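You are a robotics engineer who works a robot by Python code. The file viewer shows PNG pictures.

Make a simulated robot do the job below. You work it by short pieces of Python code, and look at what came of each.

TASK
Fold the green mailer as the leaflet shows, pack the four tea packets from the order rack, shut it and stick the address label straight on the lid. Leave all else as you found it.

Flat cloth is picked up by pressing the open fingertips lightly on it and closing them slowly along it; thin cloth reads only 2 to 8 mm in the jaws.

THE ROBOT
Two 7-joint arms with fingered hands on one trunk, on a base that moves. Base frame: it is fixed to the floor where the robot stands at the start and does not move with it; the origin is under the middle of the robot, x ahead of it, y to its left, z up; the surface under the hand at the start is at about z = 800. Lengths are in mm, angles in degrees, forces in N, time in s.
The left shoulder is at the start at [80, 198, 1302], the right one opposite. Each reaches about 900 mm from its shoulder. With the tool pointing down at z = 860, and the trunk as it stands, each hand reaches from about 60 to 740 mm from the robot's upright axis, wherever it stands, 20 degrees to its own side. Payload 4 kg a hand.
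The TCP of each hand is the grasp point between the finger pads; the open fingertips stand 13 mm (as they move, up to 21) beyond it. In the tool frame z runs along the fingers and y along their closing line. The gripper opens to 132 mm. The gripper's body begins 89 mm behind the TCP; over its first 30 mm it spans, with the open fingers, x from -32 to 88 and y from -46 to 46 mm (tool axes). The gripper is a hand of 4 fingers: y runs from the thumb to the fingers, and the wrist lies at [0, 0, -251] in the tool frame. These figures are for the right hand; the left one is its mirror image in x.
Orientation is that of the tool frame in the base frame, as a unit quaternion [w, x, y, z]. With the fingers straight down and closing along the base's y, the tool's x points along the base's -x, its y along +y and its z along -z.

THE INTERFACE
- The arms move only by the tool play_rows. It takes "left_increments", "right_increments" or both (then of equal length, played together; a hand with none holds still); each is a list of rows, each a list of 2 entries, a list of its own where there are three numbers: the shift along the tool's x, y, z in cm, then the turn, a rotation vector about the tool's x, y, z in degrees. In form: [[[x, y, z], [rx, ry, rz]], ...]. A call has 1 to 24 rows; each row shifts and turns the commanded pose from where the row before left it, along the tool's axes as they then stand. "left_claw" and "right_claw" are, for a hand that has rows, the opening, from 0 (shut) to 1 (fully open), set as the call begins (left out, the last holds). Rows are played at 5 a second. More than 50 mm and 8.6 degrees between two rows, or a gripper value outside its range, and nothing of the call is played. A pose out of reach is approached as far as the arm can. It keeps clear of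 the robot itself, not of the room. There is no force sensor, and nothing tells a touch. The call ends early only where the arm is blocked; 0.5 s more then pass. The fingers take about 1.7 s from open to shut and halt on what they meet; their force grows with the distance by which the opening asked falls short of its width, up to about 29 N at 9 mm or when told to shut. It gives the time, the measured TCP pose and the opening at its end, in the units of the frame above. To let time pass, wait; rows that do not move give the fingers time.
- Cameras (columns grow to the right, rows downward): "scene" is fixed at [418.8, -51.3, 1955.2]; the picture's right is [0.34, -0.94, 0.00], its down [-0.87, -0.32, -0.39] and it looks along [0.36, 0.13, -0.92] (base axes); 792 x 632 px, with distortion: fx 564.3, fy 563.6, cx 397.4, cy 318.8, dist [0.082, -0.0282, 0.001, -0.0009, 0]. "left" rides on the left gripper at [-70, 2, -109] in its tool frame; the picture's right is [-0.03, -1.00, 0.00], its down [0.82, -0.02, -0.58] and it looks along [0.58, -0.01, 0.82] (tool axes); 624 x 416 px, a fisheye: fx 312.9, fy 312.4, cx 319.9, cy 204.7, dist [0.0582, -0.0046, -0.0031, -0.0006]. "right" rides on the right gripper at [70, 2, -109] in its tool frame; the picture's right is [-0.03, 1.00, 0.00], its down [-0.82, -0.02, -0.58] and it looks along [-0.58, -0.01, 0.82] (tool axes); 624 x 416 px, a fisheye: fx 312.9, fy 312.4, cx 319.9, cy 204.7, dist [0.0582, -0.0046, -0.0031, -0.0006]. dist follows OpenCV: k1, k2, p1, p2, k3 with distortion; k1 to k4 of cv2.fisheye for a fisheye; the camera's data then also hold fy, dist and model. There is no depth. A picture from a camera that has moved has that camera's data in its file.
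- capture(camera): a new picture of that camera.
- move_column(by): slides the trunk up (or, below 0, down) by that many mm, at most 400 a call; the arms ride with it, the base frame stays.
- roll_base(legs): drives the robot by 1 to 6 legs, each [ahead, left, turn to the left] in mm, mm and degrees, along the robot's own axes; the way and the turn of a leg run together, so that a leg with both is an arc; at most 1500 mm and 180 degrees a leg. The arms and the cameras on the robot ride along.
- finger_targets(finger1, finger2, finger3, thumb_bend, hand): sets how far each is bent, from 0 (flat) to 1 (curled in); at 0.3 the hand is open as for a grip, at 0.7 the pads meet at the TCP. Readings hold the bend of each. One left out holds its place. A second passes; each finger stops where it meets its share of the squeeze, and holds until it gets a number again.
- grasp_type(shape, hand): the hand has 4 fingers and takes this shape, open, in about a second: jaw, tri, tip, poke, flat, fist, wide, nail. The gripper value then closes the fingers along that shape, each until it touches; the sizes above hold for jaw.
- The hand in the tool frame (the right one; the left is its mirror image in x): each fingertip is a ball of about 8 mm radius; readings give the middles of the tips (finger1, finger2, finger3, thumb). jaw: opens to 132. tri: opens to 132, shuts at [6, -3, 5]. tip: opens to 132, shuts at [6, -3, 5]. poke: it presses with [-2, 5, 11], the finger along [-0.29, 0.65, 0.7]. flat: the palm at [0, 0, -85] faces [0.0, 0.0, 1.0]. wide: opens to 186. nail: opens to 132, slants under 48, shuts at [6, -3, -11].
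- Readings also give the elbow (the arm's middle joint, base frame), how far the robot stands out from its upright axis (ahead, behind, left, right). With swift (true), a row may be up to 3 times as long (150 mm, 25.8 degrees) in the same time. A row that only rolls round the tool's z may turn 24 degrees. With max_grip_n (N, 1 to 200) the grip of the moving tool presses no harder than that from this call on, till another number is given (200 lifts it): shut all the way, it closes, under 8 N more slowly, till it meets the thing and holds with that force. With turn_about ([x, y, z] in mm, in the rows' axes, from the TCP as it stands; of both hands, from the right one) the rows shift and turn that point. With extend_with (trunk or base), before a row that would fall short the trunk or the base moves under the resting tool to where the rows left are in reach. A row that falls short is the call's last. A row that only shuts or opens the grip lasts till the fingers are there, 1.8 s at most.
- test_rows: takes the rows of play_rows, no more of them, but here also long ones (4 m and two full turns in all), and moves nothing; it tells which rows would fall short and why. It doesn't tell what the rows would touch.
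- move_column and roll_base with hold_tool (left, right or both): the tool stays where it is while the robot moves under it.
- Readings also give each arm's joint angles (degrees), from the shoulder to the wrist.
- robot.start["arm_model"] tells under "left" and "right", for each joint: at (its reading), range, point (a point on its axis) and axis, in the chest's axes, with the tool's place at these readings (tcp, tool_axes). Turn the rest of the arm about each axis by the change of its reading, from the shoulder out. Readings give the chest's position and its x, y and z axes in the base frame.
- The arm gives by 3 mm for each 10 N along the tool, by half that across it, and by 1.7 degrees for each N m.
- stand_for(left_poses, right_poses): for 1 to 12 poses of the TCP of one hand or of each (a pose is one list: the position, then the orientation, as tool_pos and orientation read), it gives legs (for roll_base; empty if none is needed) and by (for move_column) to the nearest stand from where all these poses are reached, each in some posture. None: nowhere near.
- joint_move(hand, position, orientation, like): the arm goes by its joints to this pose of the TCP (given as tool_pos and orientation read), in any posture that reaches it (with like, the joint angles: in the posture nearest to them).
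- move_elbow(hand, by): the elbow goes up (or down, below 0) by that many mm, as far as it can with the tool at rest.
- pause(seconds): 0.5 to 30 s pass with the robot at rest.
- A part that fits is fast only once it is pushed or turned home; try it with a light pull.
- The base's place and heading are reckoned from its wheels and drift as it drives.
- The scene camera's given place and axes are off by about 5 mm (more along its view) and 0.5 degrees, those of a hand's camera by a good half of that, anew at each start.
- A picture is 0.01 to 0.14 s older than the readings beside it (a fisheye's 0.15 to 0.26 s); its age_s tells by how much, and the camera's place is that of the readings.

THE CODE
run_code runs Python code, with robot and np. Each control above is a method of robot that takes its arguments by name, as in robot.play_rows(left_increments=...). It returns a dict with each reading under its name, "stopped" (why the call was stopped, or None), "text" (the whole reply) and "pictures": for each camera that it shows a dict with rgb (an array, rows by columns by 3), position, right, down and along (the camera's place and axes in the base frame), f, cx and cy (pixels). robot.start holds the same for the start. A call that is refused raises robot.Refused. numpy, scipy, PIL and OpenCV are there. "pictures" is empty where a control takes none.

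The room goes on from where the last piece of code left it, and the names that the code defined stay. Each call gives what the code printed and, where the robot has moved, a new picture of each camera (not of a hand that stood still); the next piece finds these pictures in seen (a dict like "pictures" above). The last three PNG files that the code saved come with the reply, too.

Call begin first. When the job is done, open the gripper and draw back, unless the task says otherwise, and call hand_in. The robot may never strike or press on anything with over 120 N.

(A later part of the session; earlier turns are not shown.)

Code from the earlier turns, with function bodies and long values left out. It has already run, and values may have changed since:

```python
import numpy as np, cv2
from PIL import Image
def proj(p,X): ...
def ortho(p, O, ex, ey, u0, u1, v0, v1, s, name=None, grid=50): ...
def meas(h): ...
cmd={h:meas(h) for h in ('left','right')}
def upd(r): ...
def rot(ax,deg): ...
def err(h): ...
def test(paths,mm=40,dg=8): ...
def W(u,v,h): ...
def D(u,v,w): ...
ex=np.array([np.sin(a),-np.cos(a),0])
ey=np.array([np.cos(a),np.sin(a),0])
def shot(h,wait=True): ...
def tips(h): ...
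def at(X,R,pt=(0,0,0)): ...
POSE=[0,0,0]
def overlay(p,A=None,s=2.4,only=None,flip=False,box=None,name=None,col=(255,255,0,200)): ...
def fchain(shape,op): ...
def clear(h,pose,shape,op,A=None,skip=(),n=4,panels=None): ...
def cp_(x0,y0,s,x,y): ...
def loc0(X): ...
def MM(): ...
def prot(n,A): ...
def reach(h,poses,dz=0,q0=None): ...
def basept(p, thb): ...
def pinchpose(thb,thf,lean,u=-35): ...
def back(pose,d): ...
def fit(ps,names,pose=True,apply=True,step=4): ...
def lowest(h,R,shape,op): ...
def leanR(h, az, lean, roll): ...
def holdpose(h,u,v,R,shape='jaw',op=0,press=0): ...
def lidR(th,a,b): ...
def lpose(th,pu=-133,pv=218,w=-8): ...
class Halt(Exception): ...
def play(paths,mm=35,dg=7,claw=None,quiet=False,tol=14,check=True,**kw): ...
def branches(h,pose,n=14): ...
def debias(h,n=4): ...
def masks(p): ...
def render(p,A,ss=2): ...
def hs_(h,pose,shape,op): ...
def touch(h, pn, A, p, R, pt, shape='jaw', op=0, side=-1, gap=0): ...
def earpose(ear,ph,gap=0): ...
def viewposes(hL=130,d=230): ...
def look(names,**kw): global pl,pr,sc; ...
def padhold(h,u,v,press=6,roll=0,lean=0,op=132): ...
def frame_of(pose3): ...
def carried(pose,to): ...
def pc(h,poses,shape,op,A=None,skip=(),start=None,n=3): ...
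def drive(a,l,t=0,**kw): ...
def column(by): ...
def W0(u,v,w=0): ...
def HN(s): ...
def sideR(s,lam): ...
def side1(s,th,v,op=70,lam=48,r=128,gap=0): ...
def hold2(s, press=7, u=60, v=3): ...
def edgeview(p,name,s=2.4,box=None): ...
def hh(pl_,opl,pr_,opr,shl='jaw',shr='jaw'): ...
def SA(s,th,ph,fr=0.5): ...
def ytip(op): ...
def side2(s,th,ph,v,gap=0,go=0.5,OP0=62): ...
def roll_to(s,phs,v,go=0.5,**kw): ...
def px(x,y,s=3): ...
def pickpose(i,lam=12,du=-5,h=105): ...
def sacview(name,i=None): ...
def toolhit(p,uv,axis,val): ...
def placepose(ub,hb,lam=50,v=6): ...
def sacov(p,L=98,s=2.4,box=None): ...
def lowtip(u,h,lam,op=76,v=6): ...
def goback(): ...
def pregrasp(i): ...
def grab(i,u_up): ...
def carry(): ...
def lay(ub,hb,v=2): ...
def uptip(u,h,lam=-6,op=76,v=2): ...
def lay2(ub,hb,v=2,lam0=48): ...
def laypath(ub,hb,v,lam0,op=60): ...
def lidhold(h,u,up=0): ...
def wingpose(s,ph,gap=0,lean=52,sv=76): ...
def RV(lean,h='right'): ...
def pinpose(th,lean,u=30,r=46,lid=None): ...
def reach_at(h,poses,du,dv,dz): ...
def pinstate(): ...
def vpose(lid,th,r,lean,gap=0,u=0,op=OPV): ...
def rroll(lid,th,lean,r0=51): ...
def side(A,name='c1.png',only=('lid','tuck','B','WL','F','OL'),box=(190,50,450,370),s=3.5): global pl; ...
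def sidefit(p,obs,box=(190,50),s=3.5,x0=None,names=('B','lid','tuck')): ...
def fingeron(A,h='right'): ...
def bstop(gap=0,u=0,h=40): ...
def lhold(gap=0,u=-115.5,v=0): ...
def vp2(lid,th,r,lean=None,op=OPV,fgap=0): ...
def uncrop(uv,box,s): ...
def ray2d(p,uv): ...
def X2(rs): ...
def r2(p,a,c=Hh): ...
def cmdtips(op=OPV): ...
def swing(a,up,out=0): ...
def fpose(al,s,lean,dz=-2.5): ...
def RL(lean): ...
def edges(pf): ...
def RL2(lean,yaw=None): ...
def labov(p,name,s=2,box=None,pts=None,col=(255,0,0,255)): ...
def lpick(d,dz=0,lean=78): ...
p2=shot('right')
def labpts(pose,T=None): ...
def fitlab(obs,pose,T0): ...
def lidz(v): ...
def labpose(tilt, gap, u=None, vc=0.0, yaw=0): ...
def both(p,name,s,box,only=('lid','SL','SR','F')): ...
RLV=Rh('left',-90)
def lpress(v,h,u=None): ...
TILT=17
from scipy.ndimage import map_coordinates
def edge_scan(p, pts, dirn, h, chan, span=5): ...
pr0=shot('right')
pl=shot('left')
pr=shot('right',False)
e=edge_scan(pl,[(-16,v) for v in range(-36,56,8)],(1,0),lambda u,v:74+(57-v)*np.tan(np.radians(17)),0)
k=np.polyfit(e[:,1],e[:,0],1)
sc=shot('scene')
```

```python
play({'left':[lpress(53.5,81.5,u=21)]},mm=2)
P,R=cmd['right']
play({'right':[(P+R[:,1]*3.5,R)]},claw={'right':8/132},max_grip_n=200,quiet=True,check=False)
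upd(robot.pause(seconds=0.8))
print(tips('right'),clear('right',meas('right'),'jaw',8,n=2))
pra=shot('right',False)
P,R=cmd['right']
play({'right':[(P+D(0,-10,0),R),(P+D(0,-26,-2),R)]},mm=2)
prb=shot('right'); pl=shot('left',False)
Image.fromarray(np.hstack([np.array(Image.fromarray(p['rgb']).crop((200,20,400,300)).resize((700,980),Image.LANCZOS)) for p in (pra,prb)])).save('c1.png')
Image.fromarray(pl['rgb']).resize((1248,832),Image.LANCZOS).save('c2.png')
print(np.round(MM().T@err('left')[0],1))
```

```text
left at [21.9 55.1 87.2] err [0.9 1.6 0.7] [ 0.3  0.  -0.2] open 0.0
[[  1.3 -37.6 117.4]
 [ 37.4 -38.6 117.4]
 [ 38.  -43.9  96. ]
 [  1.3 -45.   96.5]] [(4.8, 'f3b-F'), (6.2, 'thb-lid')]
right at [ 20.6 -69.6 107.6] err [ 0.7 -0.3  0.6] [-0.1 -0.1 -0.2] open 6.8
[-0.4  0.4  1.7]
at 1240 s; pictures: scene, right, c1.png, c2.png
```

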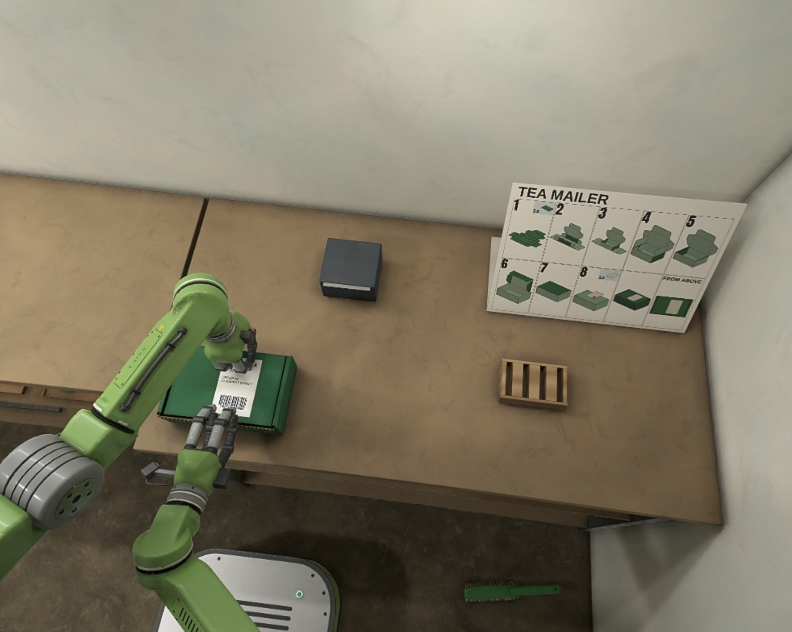

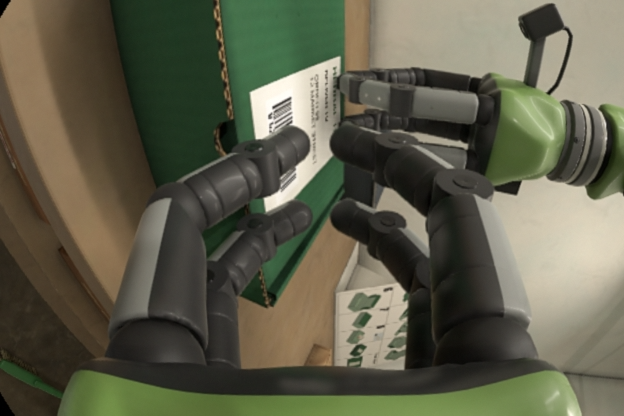

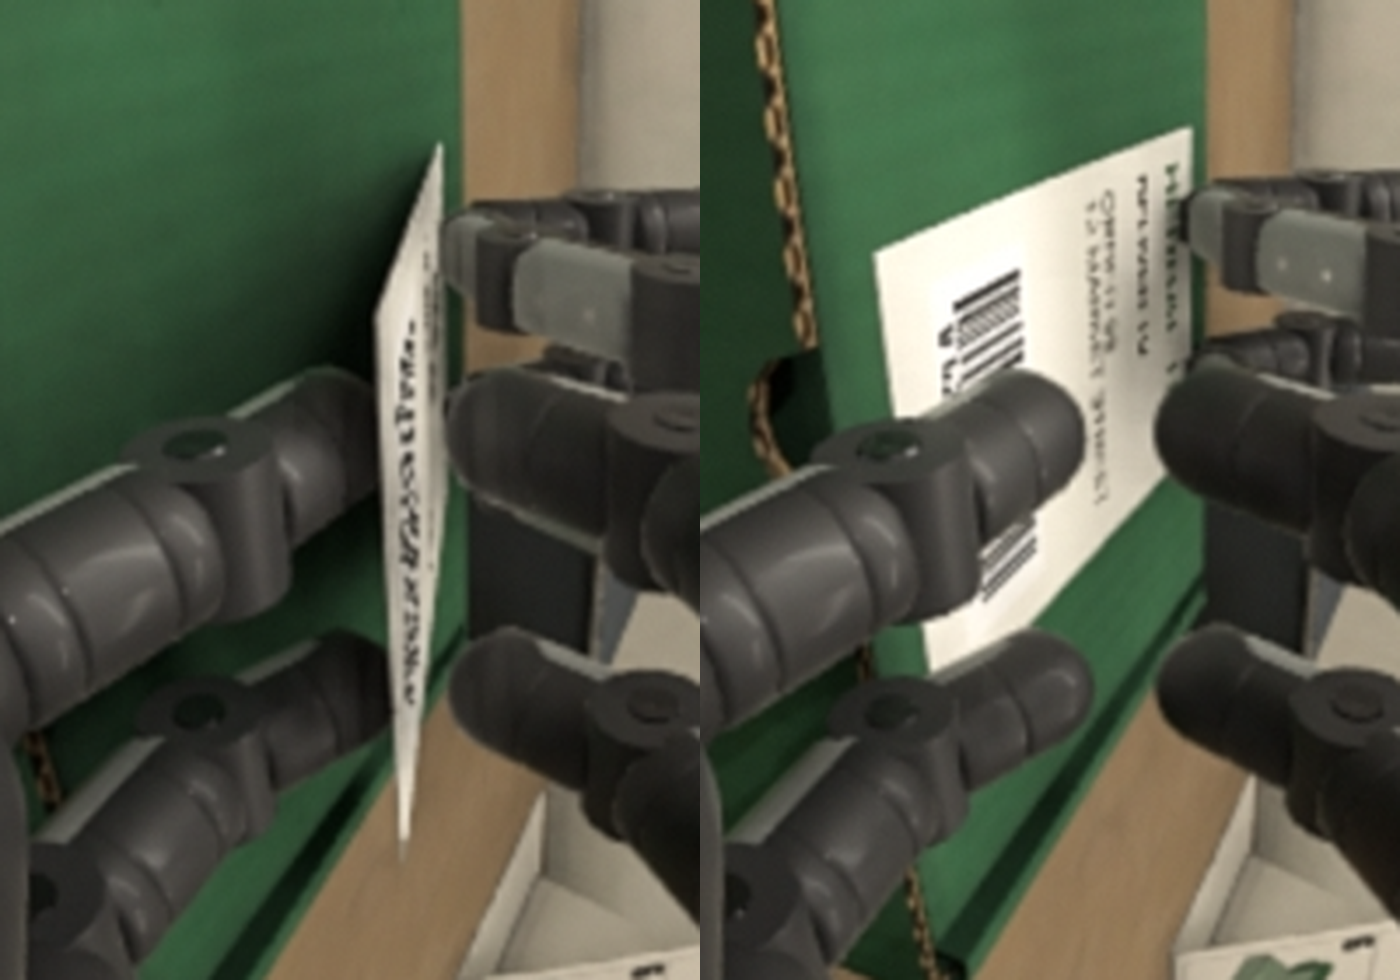

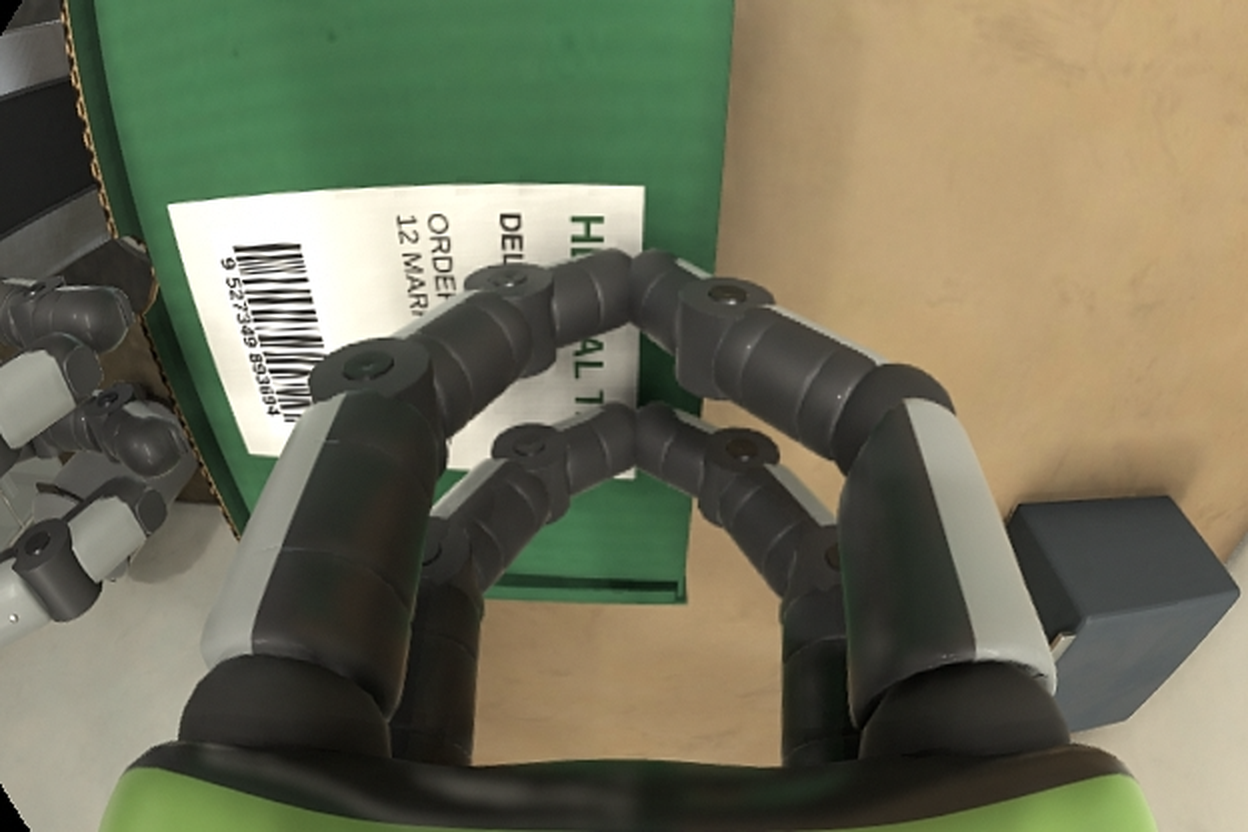

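```python
P,R=cmd['right']
pR=[(P+D(0,-12,12),R),(P+D(60,-12,45),R),(W(230,-40,170),RL2(62,0))]
print(pc('right',pR,'jaw',8),min(hh(cmd['left'],0,p,8)[0] for p in pR))
play({'right':pR},mm=15)
def press_at(u,v,depth=2.6,hold=1.2,pose=lpress):
    h0=lidz(v)+0.4+8
    play({'left':[pose(v,h0+7,u=u)]},mm=12,quiet=True); e0=(MM().T@err('left')[0])[2]
    play({'left':[pose(v,h0+1.5,u=u),pose(v,h0-depth,u=u)]},mm=2,quiet=True)
    upd(robot.pause(seconds=hold)); e1=(MM().T@err('left')[0])[2]
    print((u,v),'err free %.1f pressed %.1f'%(e0,e1),'tips h',tips('left')[:,2])
    play({'left':[pose(v,h0+7,u=u)]},mm=6,quiet=True)
play({'left':[lpress(53.5,79.3,u=21)]},mm=1.5); upd(robot.pause(seconds=1.2)); print(tips('left')[:,2])
play({'left':[lpress(53.5,90,u=21)]},mm=5,quiet=True)
for v in (25,0,-25,-46): press_at(21,v)
pl=shot('left'); Image.fromarray(pl['rgb']).resize((1248,832),Image.LANCZOS).save('c1.png')
```

```text
([(14.2, 'f3b-F', 0), (15.7, 'f3c-F', 0), (15.9, 'thb-F', 0)], 22) 71.5
Traceback (most recent call last):
  File "code214", line 4, in <module>
    play({'right':pR},mm=15)
    ~~~~^^^^^^^^^^^^^^^^^^^^
  File "code55", line 9, in play
    if 'short' in t: raise Halt('NOT PLAYED: '+t[:700])
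                     ^^^^^^^^^^^^^^^^^^^^^^^^^^^^^^^^^^
Halt: NOT PLAYED: right hand would fall short: row 18 (row 18: the arm would meet the robot's body; short by 14.0 mm and 1.0 degrees; the last pose is in reach with the trunk moved by -100.0 mm; with extend_with the robot looks for a place from which the rows are in reach)
right fingertips at the last pose, as now bent (base frame): [[626.0, 161.0, 978.0], [633.0, 126.0, 978.0], [623.0, 124.0, 957.0], [614.0, 160.0, 958.0]]
at 1240 s; pictures: scene
```

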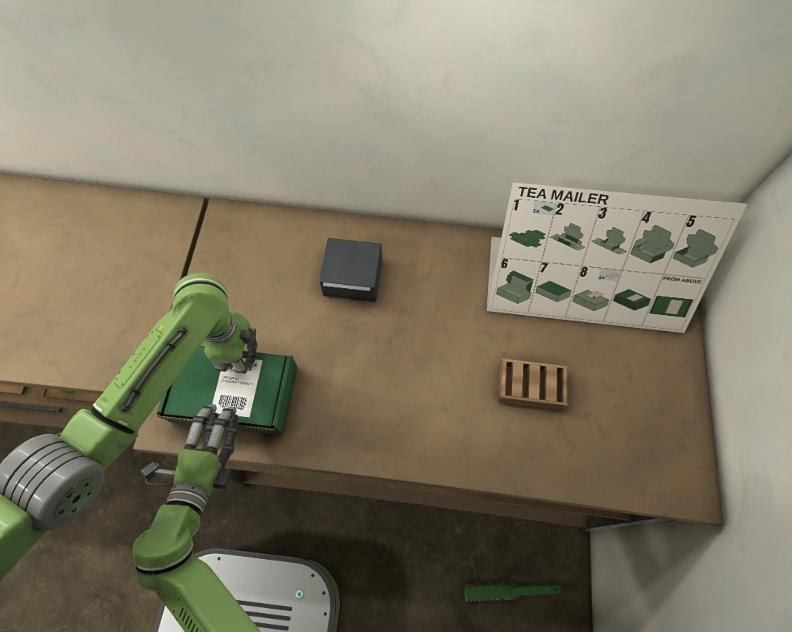

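```python
pR=[(P+D(0,-8,14),R),(P+D(50,-5,50),RL2(56,0)),(W(150,-25,185),RL2(42,0)),(W(230,0,190),leanR('right',-90,28,-40)),(W(240,0,180),leanR('right',-90,12,30))]
print(pc('right',pR,'jaw',8),min(hh(cmd['left'],0,p,8)[0] for p in pR)); print(test({'right':pR}))
play({'right':pR},mm=15)
def press_at(u,v,depth=2.6,hold=1.2,pose=lpress):
    h0=lidz(v)+0.4+8
    play({'left':[pose(v,h0+7,u=u)]},mm=12,quiet=True); e0=(MM().T@err('left')[0])[2]
    play({'left':[pose(v,h0+1.5,u=u),pose(v,h0-depth,u=u)]},mm=2,quiet=True)
    upd(robot.pause(seconds=hold)); e1=(MM().T@err('left')[0])[2]
    print((u,v),'err free %.1f pressed %.1f'%(e0,e1),'tips h',tips('left')[:,2])
    play({'left':[pose(v,h0+7,u=u)]},mm=6,quiet=True)
play({'left':[lpress(53.5,79.3,u=21)]},mm=1.5); upd(robot.pause(seconds=1.2)); print(tips('left')[:,2])
play({'left':[lpress(53.5,90,u=21)]},mm=5,quiet=True)
for v in (25,0,-25,-46): press_at(21,v)
pl=shot('left'); Image.fromarray(pl['rgb']).resize((1248,832),Image.LANCZOS).save('c1.png')
```

```text
([(13.9, 'f3b-F', 0), (15.6, 'thb-F', 0), (16.0, 'f3c-F', 0)], 48) 63.1
every row is in reach
right fingertips at the last pose, as now bent (base frame): [[641.0, 137.0, 970.0], [666.0, 161.0, 977.0], [682.0, 143.0, 979.0], [655.0, 119.0, 973.0]]
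right at [239.2  -2.1 179.7] err [-0.8 -2.1 -0.3] [ 0.2 -0.3  0. ] open 6.6
left at [20.9 54.  88. ] err [-0.1  0.5  3.7] [ 0.2  0.  -0. ] open 0.0
[82.5 83.8 84.1 83.1]
(21, 25) err free 0.0 pressed 3.7 tips h [82.  83.2 83.3 82.5]
(21, 0) err free -0.8 pressed 4.4 tips h [82.2 83.6 83.8 82.7]
(21, -25) err free -0.5 pressed 1.7 tips h [79.1 80.5 80.7 79.6]
(21, -46) err free -0.7 pressed 2.6 tips h [79.7 81.1 81.3 80.2]
at 1268 s; pictures: scene, right, left, c1.png
```

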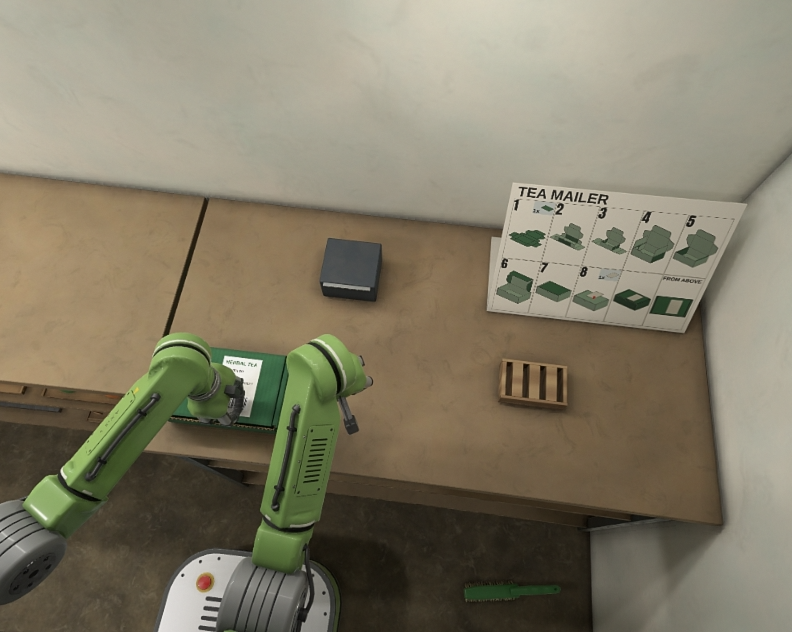

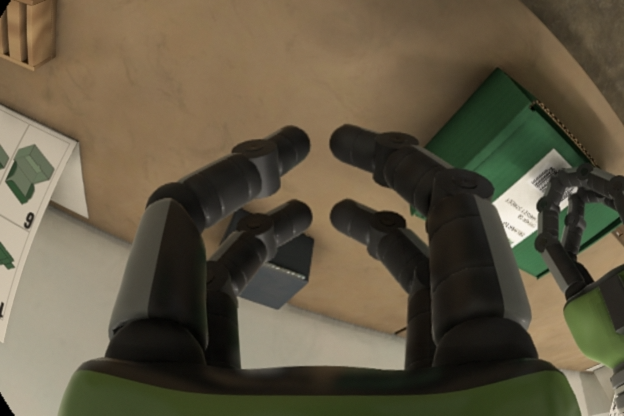

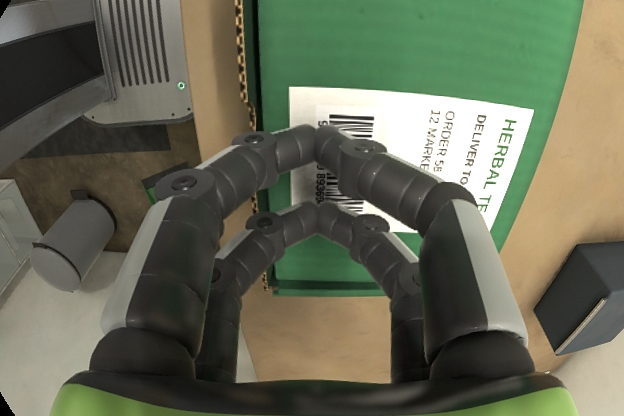

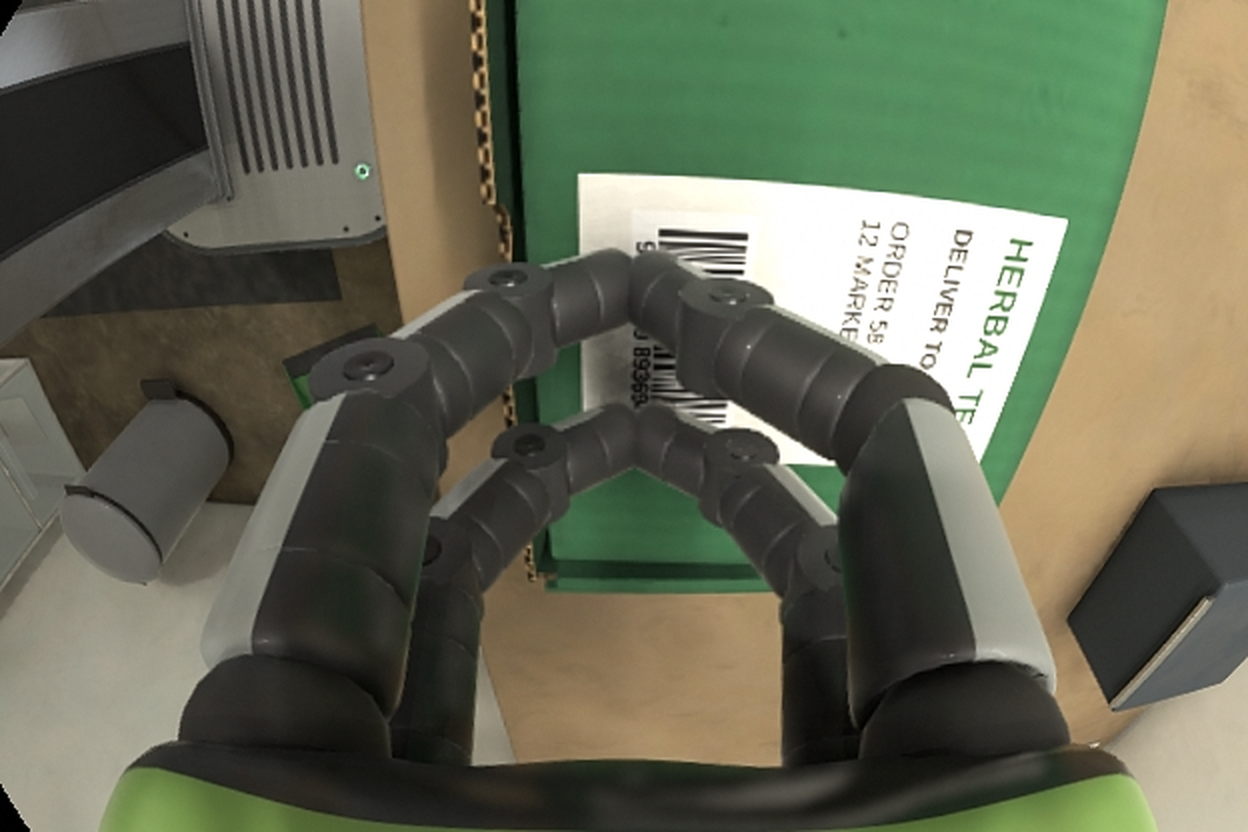

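```python
play({'left':[lpress(0,96,u=21)]},mm=10,claw={'left':82/132}); upd(robot.pause(seconds=0.8))
def lpress2(v,h,u=None): return at(W(u,v,h),rot(ex,0.9)@RLV,(0,0,5))
for u in (9,33): press_at(u,0,depth=3,pose=lpress2)
play({'left':[lpress(0,100,u=21)]},mm=10,claw={'left':1}); upd(robot.pause(seconds=0.5))
LM=(W(5,0,135),RLV)
play({'left':[LM]},mm=10)
def measure(p):
    def ln(pts,d,h,span=4):
        e=edge_scan(p,pts,d,h,0,span); return e
    out={}
    e=ln([(u,71) for u in range(-60,90,15)],(0,1),73.5); k=np.polyfit(e[:,0],e[:,1],1); out['lid back']=(np.degrees(k[0]),np.polyval(k,21))
    hl=lambda u,v: lidz(v)+0.5
    e=ln([(u,57) for u in range(-10,56,8)],(0,1),hl); k=np.polyfit(e[:,0],e[:,1],1); out['far']=(np.degrees(k[0]),np.polyval(k,21))
    e=ln([(u,-57) for u in range(-10,56,8)],(0,-1),hl,3); k=np.polyfit(e[:,0],e[:,1],1); out['near']=(np.degrees(k[0]),np.polyval(k,21))
    e=ln([(-16,v) for v in range(-48,52,8)],(1,0),hl); k=np.polyfit(e[:,1],e[:,0],1); out['left']=(-np.degrees(k[0]),np.polyval(k,0))
    e=ln([(59,v) for v in range(-48,52,8)],(1,0),hl,3); k=np.polyfit(e[:,1],e[:,0],1); out['right']=(-np.degrees(k[0]),np.polyval(k,0))
    print({k:np.round(v,2).tolist() for k,v in out.items()}); return out
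pm0=shot('left'); m0=measure(pm0)
ortho(pm0,W(0,0,73),ex,ey,-125,125,-90,90,4.5,'c1.png',grid=0)
```

```text
left at [ 20.5  -0.8 101.7] err [-0.5 -0.8  0.7] [ 0.  -0.3 -0.1] open 80.9
(9, 0) err free 0.7 pressed 4.6 tips h [81.4 81.4 84.1 84.2]
(33, 0) err free 0.9 pressed 3.0 tips h [80.  79.9 82.2 82.5]
left at [ 22.1   0.5 103.9] err [ 1.1  0.5 -1.1] [ 0.1 -0.4 -0.1] open 126.4
left at [  4.7   1.6 133.3] err [-0.3  1.6 -1.7] [ 0.1 -0.4 -0.1] open 131.9
{'lid back': [0.06, 69.04], 'far': [-0.33, 54.22], 'near': [-0.31, -58.59], 'left': [-0.38, -16.65], 'right': [-0.94, 58.79]}
at 1282 s; pictures: scene, left, c1.png
```

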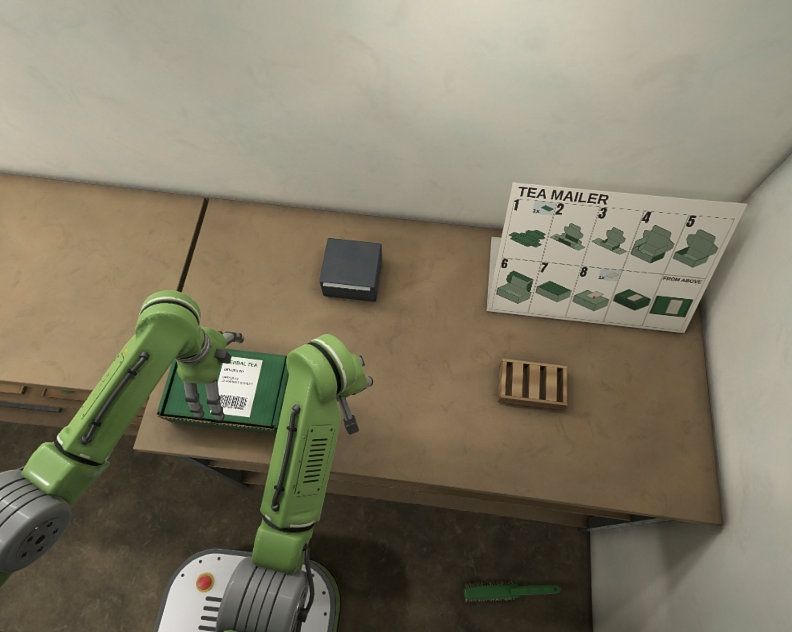

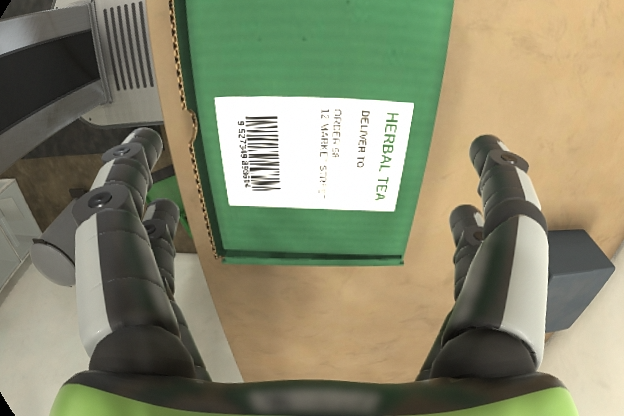

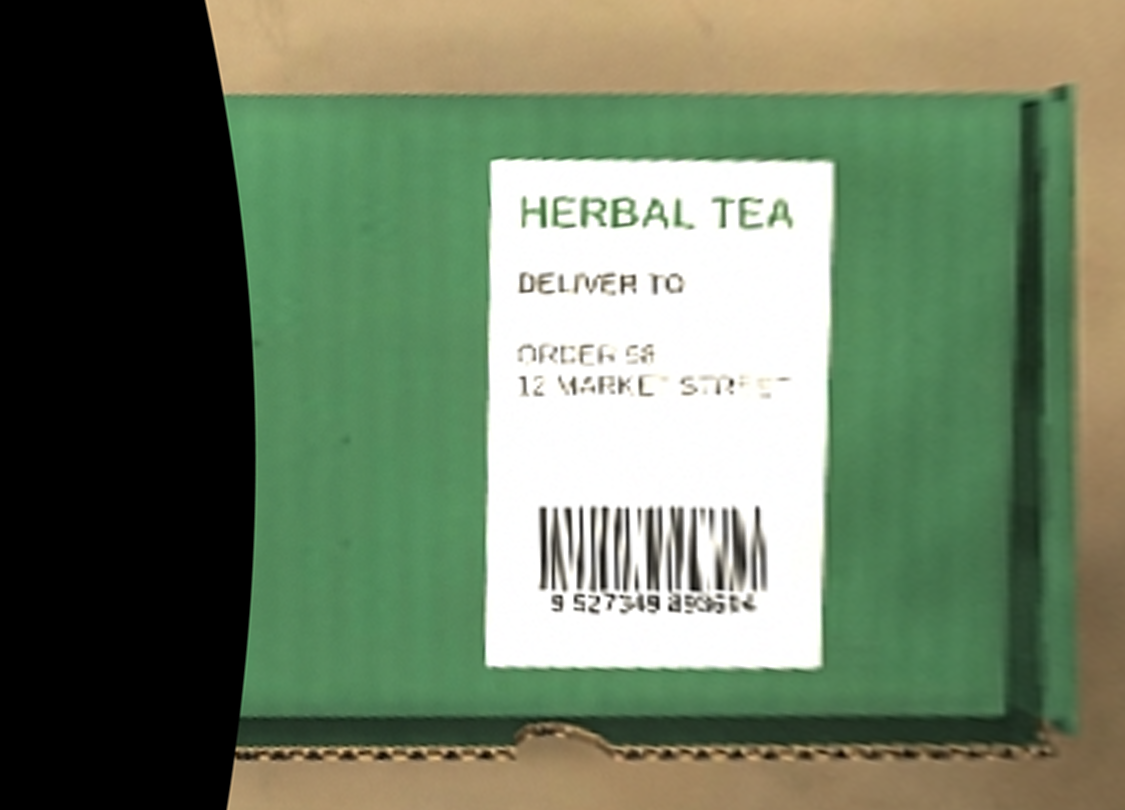

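```python
def wallu(p):
    e=edge_scan(p,[(114,v) for v in range(-50,56,10)],(1,0),75,0,9); return float(np.median(e[:,0]))
w0=wallu(pm0)
play({'left':[lpress(0,100,u=21)]},mm=12,claw={'left':0},max_grip_n=10); upd(robot.pause(seconds=1.5))
play({'left':[lpress(0,84,u=21),lpress(0,79.6,u=21)]},mm=2)
play({'left':[lpress(0,79.6,u=29)]},mm=1)
play({'left':[lpress(0,100,u=29)]},mm=6)
play({'left':[cmd['left']]},claw={'left':1},max_grip_n=200,quiet=True); upd(robot.pause(seconds=0.5))
play({'left':[LM]},mm=10)
pm1=shot('left'); m1=measure(pm1); w1=wallu(pm1)
print('wall',w0,w1,'label-to-wall before %.2f after %.2f'%(w0-m0['right'][1],w1-m1['right'][1]),'left edge: %.2f %.2f'%(w0-m0['left'][1],w1-m1['left'][1]))
ortho(pm1,W(0,0,73),ex,ey,-125,125,-90,90,4.5,'c1.png',grid=0)
```

```text
left at [ 21.3   0.  104.6] err [ 0.3  0.  -0.4] [ 0.2 -0.3 -0. ] open 110.8
left at [20.4  1.6 87.6] err [-0.6  1.6  3. ] [ 0.2 -0.6 -0. ] open 0.0
left at [28.4  1.4 87. ] err [-0.6  1.4  2.4] [ 0.2 -0.6 -0. ] open 0.0
left at [ 29.1   0.7 106.6] err [0.2 0.7 1.6] [ 0.1 -0.6 -0. ] open 0.0
left at [  4.5  -0.5 134.5] err [-0.5 -0.5 -0.5] [ 0.1 -0.6 -0. ] open 132.2
{'lid back': [-0.03, 69.85], 'far': [-0.22, 55.01], 'near': [-0.35, -57.21], 'left': [-0.55, -16.99], 'right': [-1.11, 58.07]}
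wall 111.75087512420578 110.88936640456727 label-to-wall before 52.96 after 52.82 left edge: 128.40 127.88
at 1294 s; pictures: scene, c1.png
```

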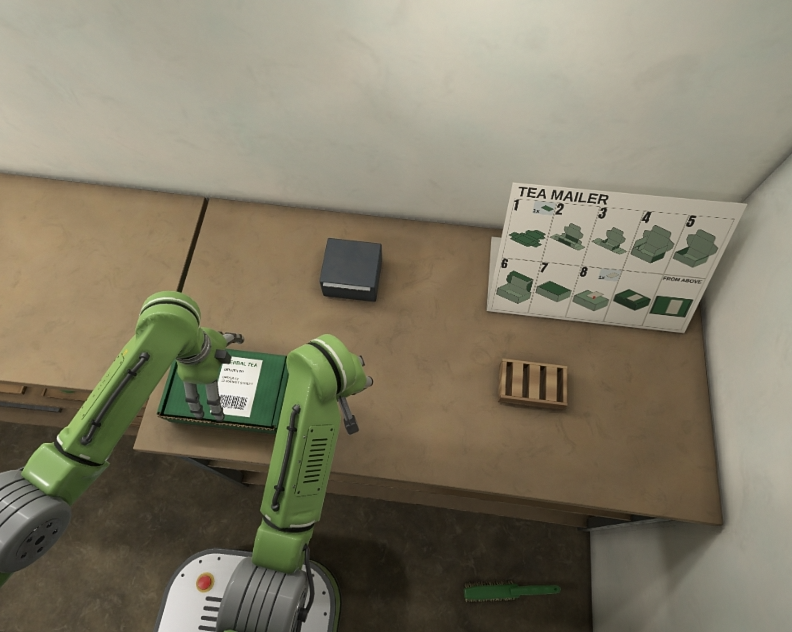

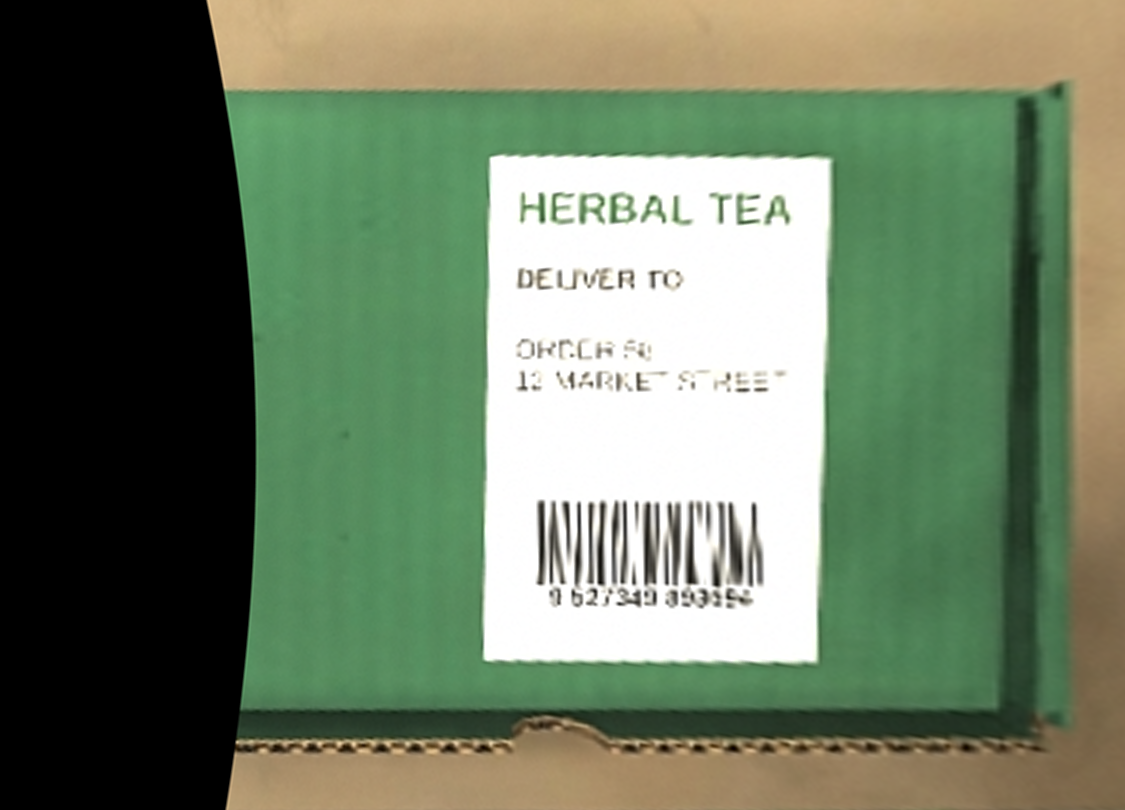

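```python
pLv=[(W(-90,0,170),leanR('left',180,10,-90)),(W(-215,0,150),leanR('left',180,25,-90)),(W(-215,0,105),leanR('left',180,42,-90))]
pRv=[(W(240,0,175),leanR('right',0,15,90)),(W(215,0,105),leanR('right',0,42,90))]
print(pc('left',pLv,'jaw',132),pc('right',pRv,'jaw',132))
play({'left':pLv},mm=15,dg=5)
play({'right':pRv},mm=15,dg=6,claw={'right':1})
upd(robot.pause(seconds=10))
pl=shot('left'); pr=shot('right',False); sc=shot('scene')
Image.fromarray(pl['rgb']).crop((180,70,460,290)).resize((1120,880),Image.LANCZOS).save('c1.png')
Image.fromarray(pr['rgb']).crop((180,70,460,290)).resize((1120,880),Image.LANCZOS).save('c2.png')
Image.fromarray(sc['rgb']).crop((135,320,320,455)).resize((1295,945),Image.LANCZOS).save('c3.png')
```

```text
([(53.1, 'f1tip-F', 0), (53.1, 'thtip-B', 0), (53.8, 'f2tip-F', 0)], 25) ([(81.2, 'f1tip-table', 22), (81.2, 'thtip-table', 22), (85.9, 'f1c-table', 22)], 23)
left at [-216.     0.4  105.5] err [-1.   0.4  0.5] [ 0.  -0.4 -0.1] open 132.2
right at [214.5  -2.6 105.1] err [-0.5 -2.7  0.1] [ 0.1  0.  -0.3] open 132.1
at 1313 s; pictures: scene, right, left, c1.png, c2.png, c3.png
```

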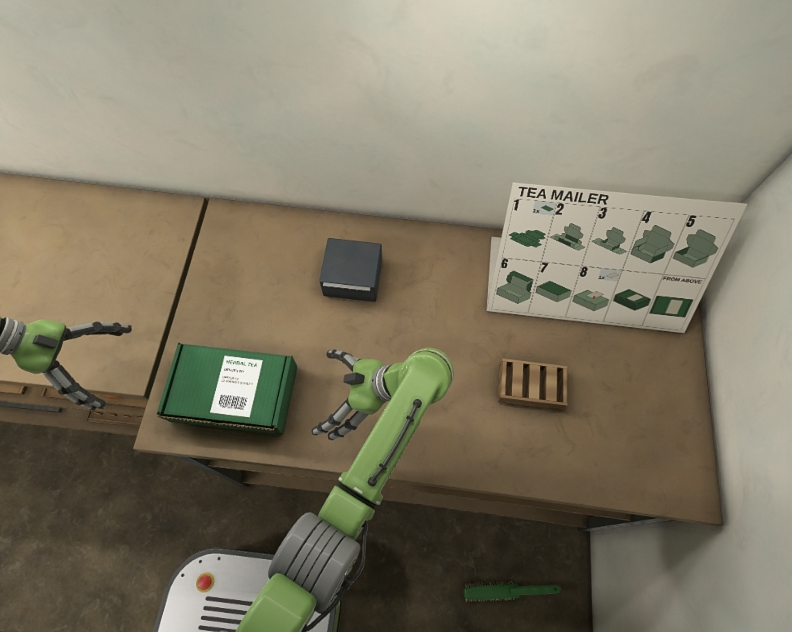

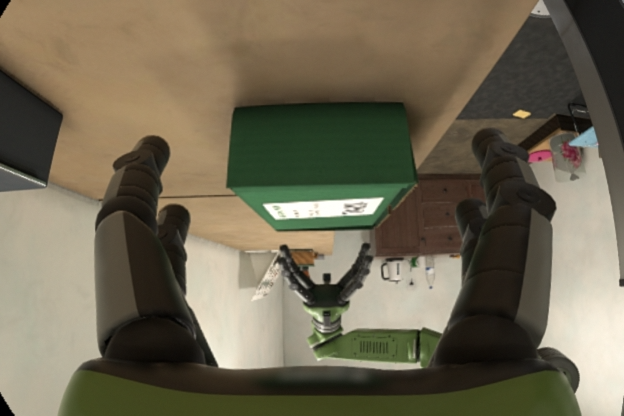

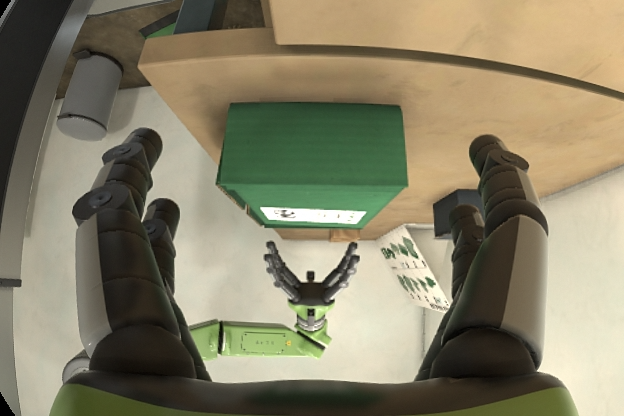

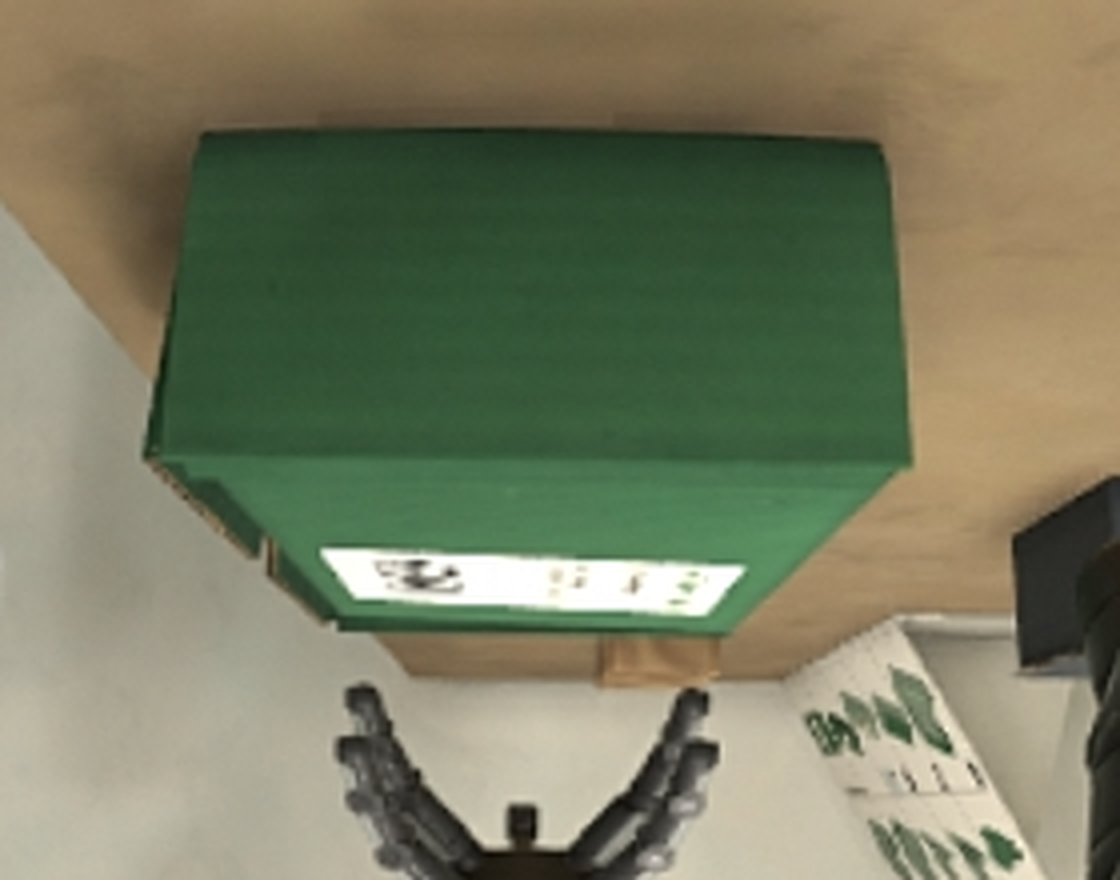

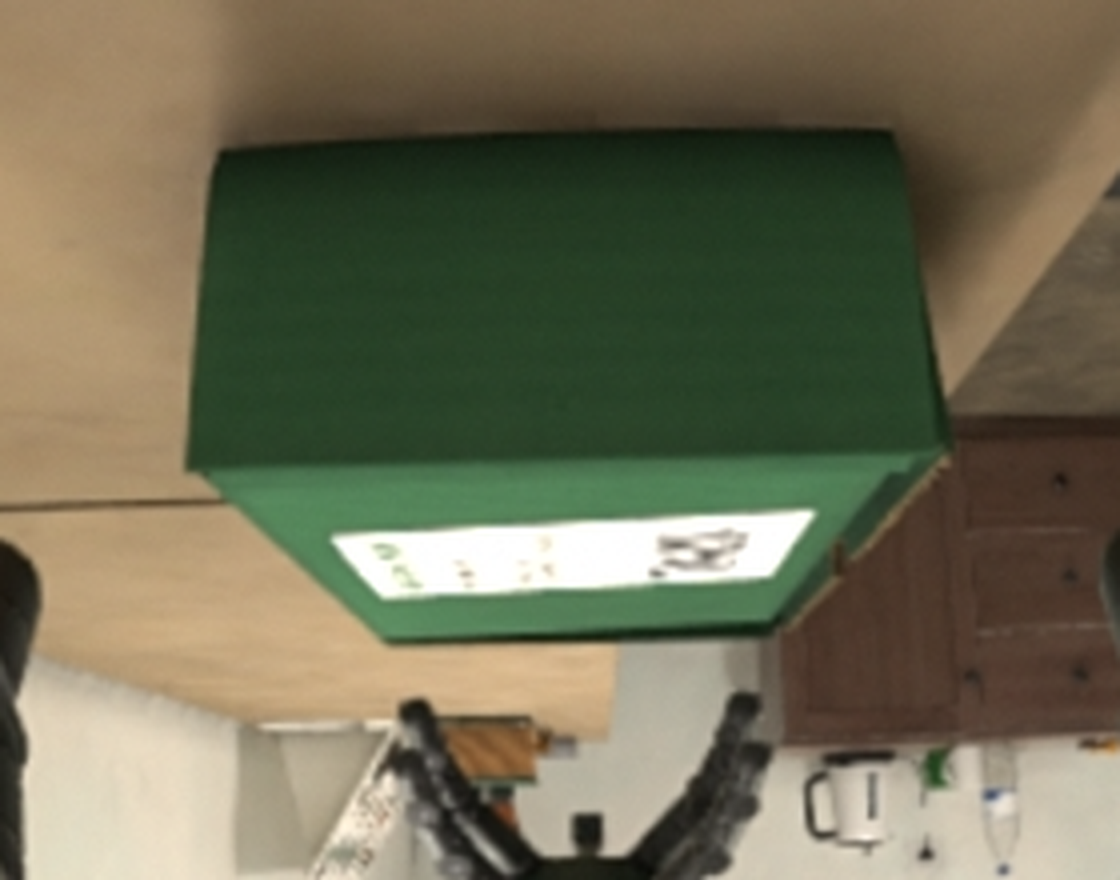

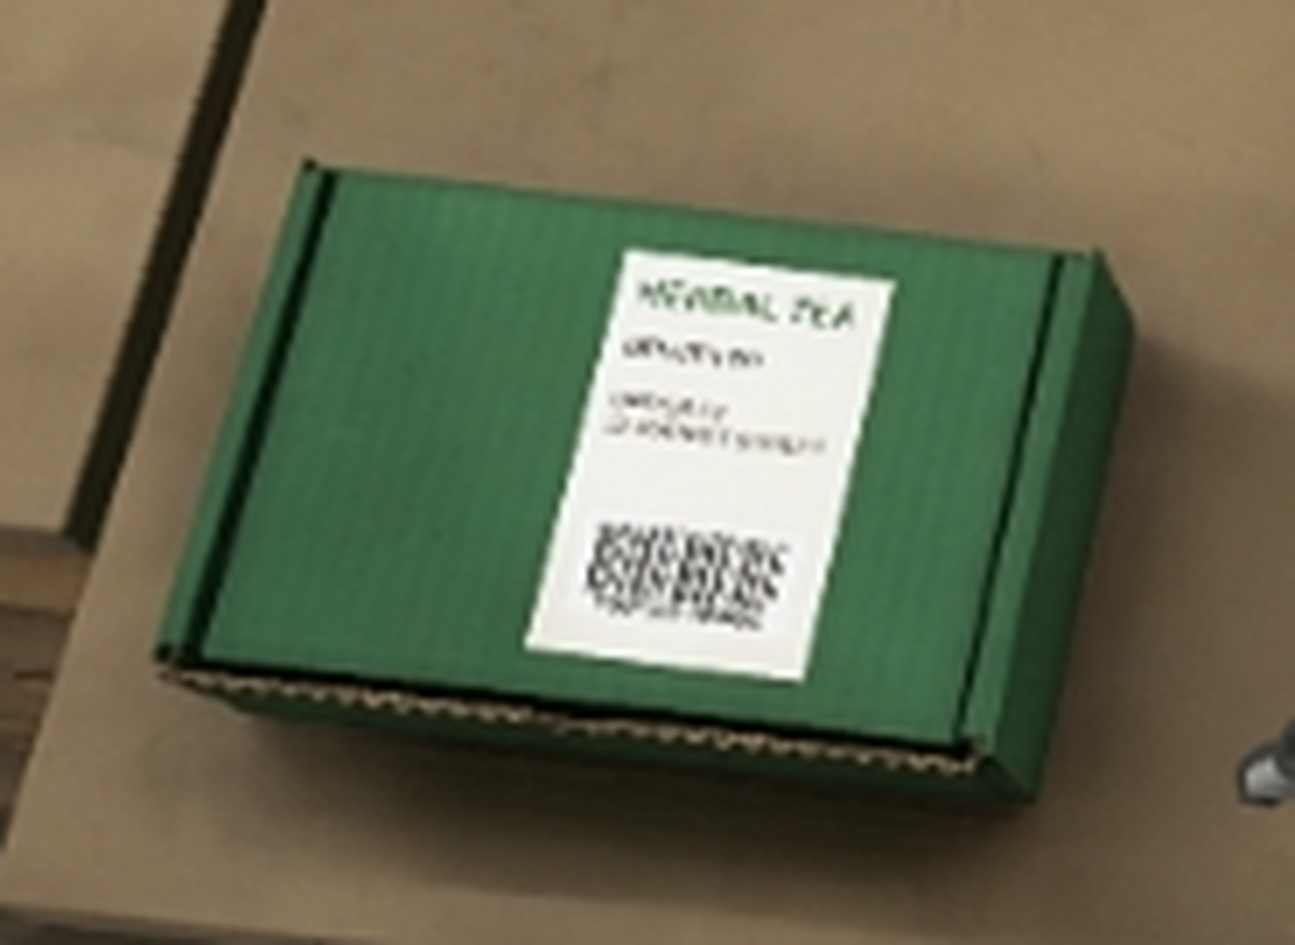

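```python
play({'left':[(W(-225,0,150),leanR('left',180,30,-90)),(W(-260,0,215),leanR('left',180,30,-90))],'right':[(W(225,0,150),leanR('right',0,30,90)),(W(240,-10,200),leanR('right',0,15,90))]},mm=15,dg=5)
s0=robot.start['pictures']['scene']['rgb']; sc=shot('scene')
p0=dict(sc); p0['rgb']=s0
im0=overlay(p0,s=1.5,only=['base'],col=(255,0,0,255)); Image.fromarray(np.array(im0)).save('c1.png')
Image.fromarray(((s0.astype(float)+sc['rgb'])/2).astype(np.uint8)).resize((1188,948),Image.LANCZOS).save('c2.png')
print(POSE)
```

```text
left at [-261.5   -0.8  215.7] err [-1.5 -0.8  0.7] [-0.2 -0.2  0.1] open 132.2
right at [238.7 -12.3 200.4] err [-1.3 -2.3  0.4] [ 0.3 -0.2 -0.3] open 132.1
[35.63062692525782, -56.94000922677158, -4.0279968417240735]
at 1315 s; pictures: scene, right, left, c1.png, c2.png
```

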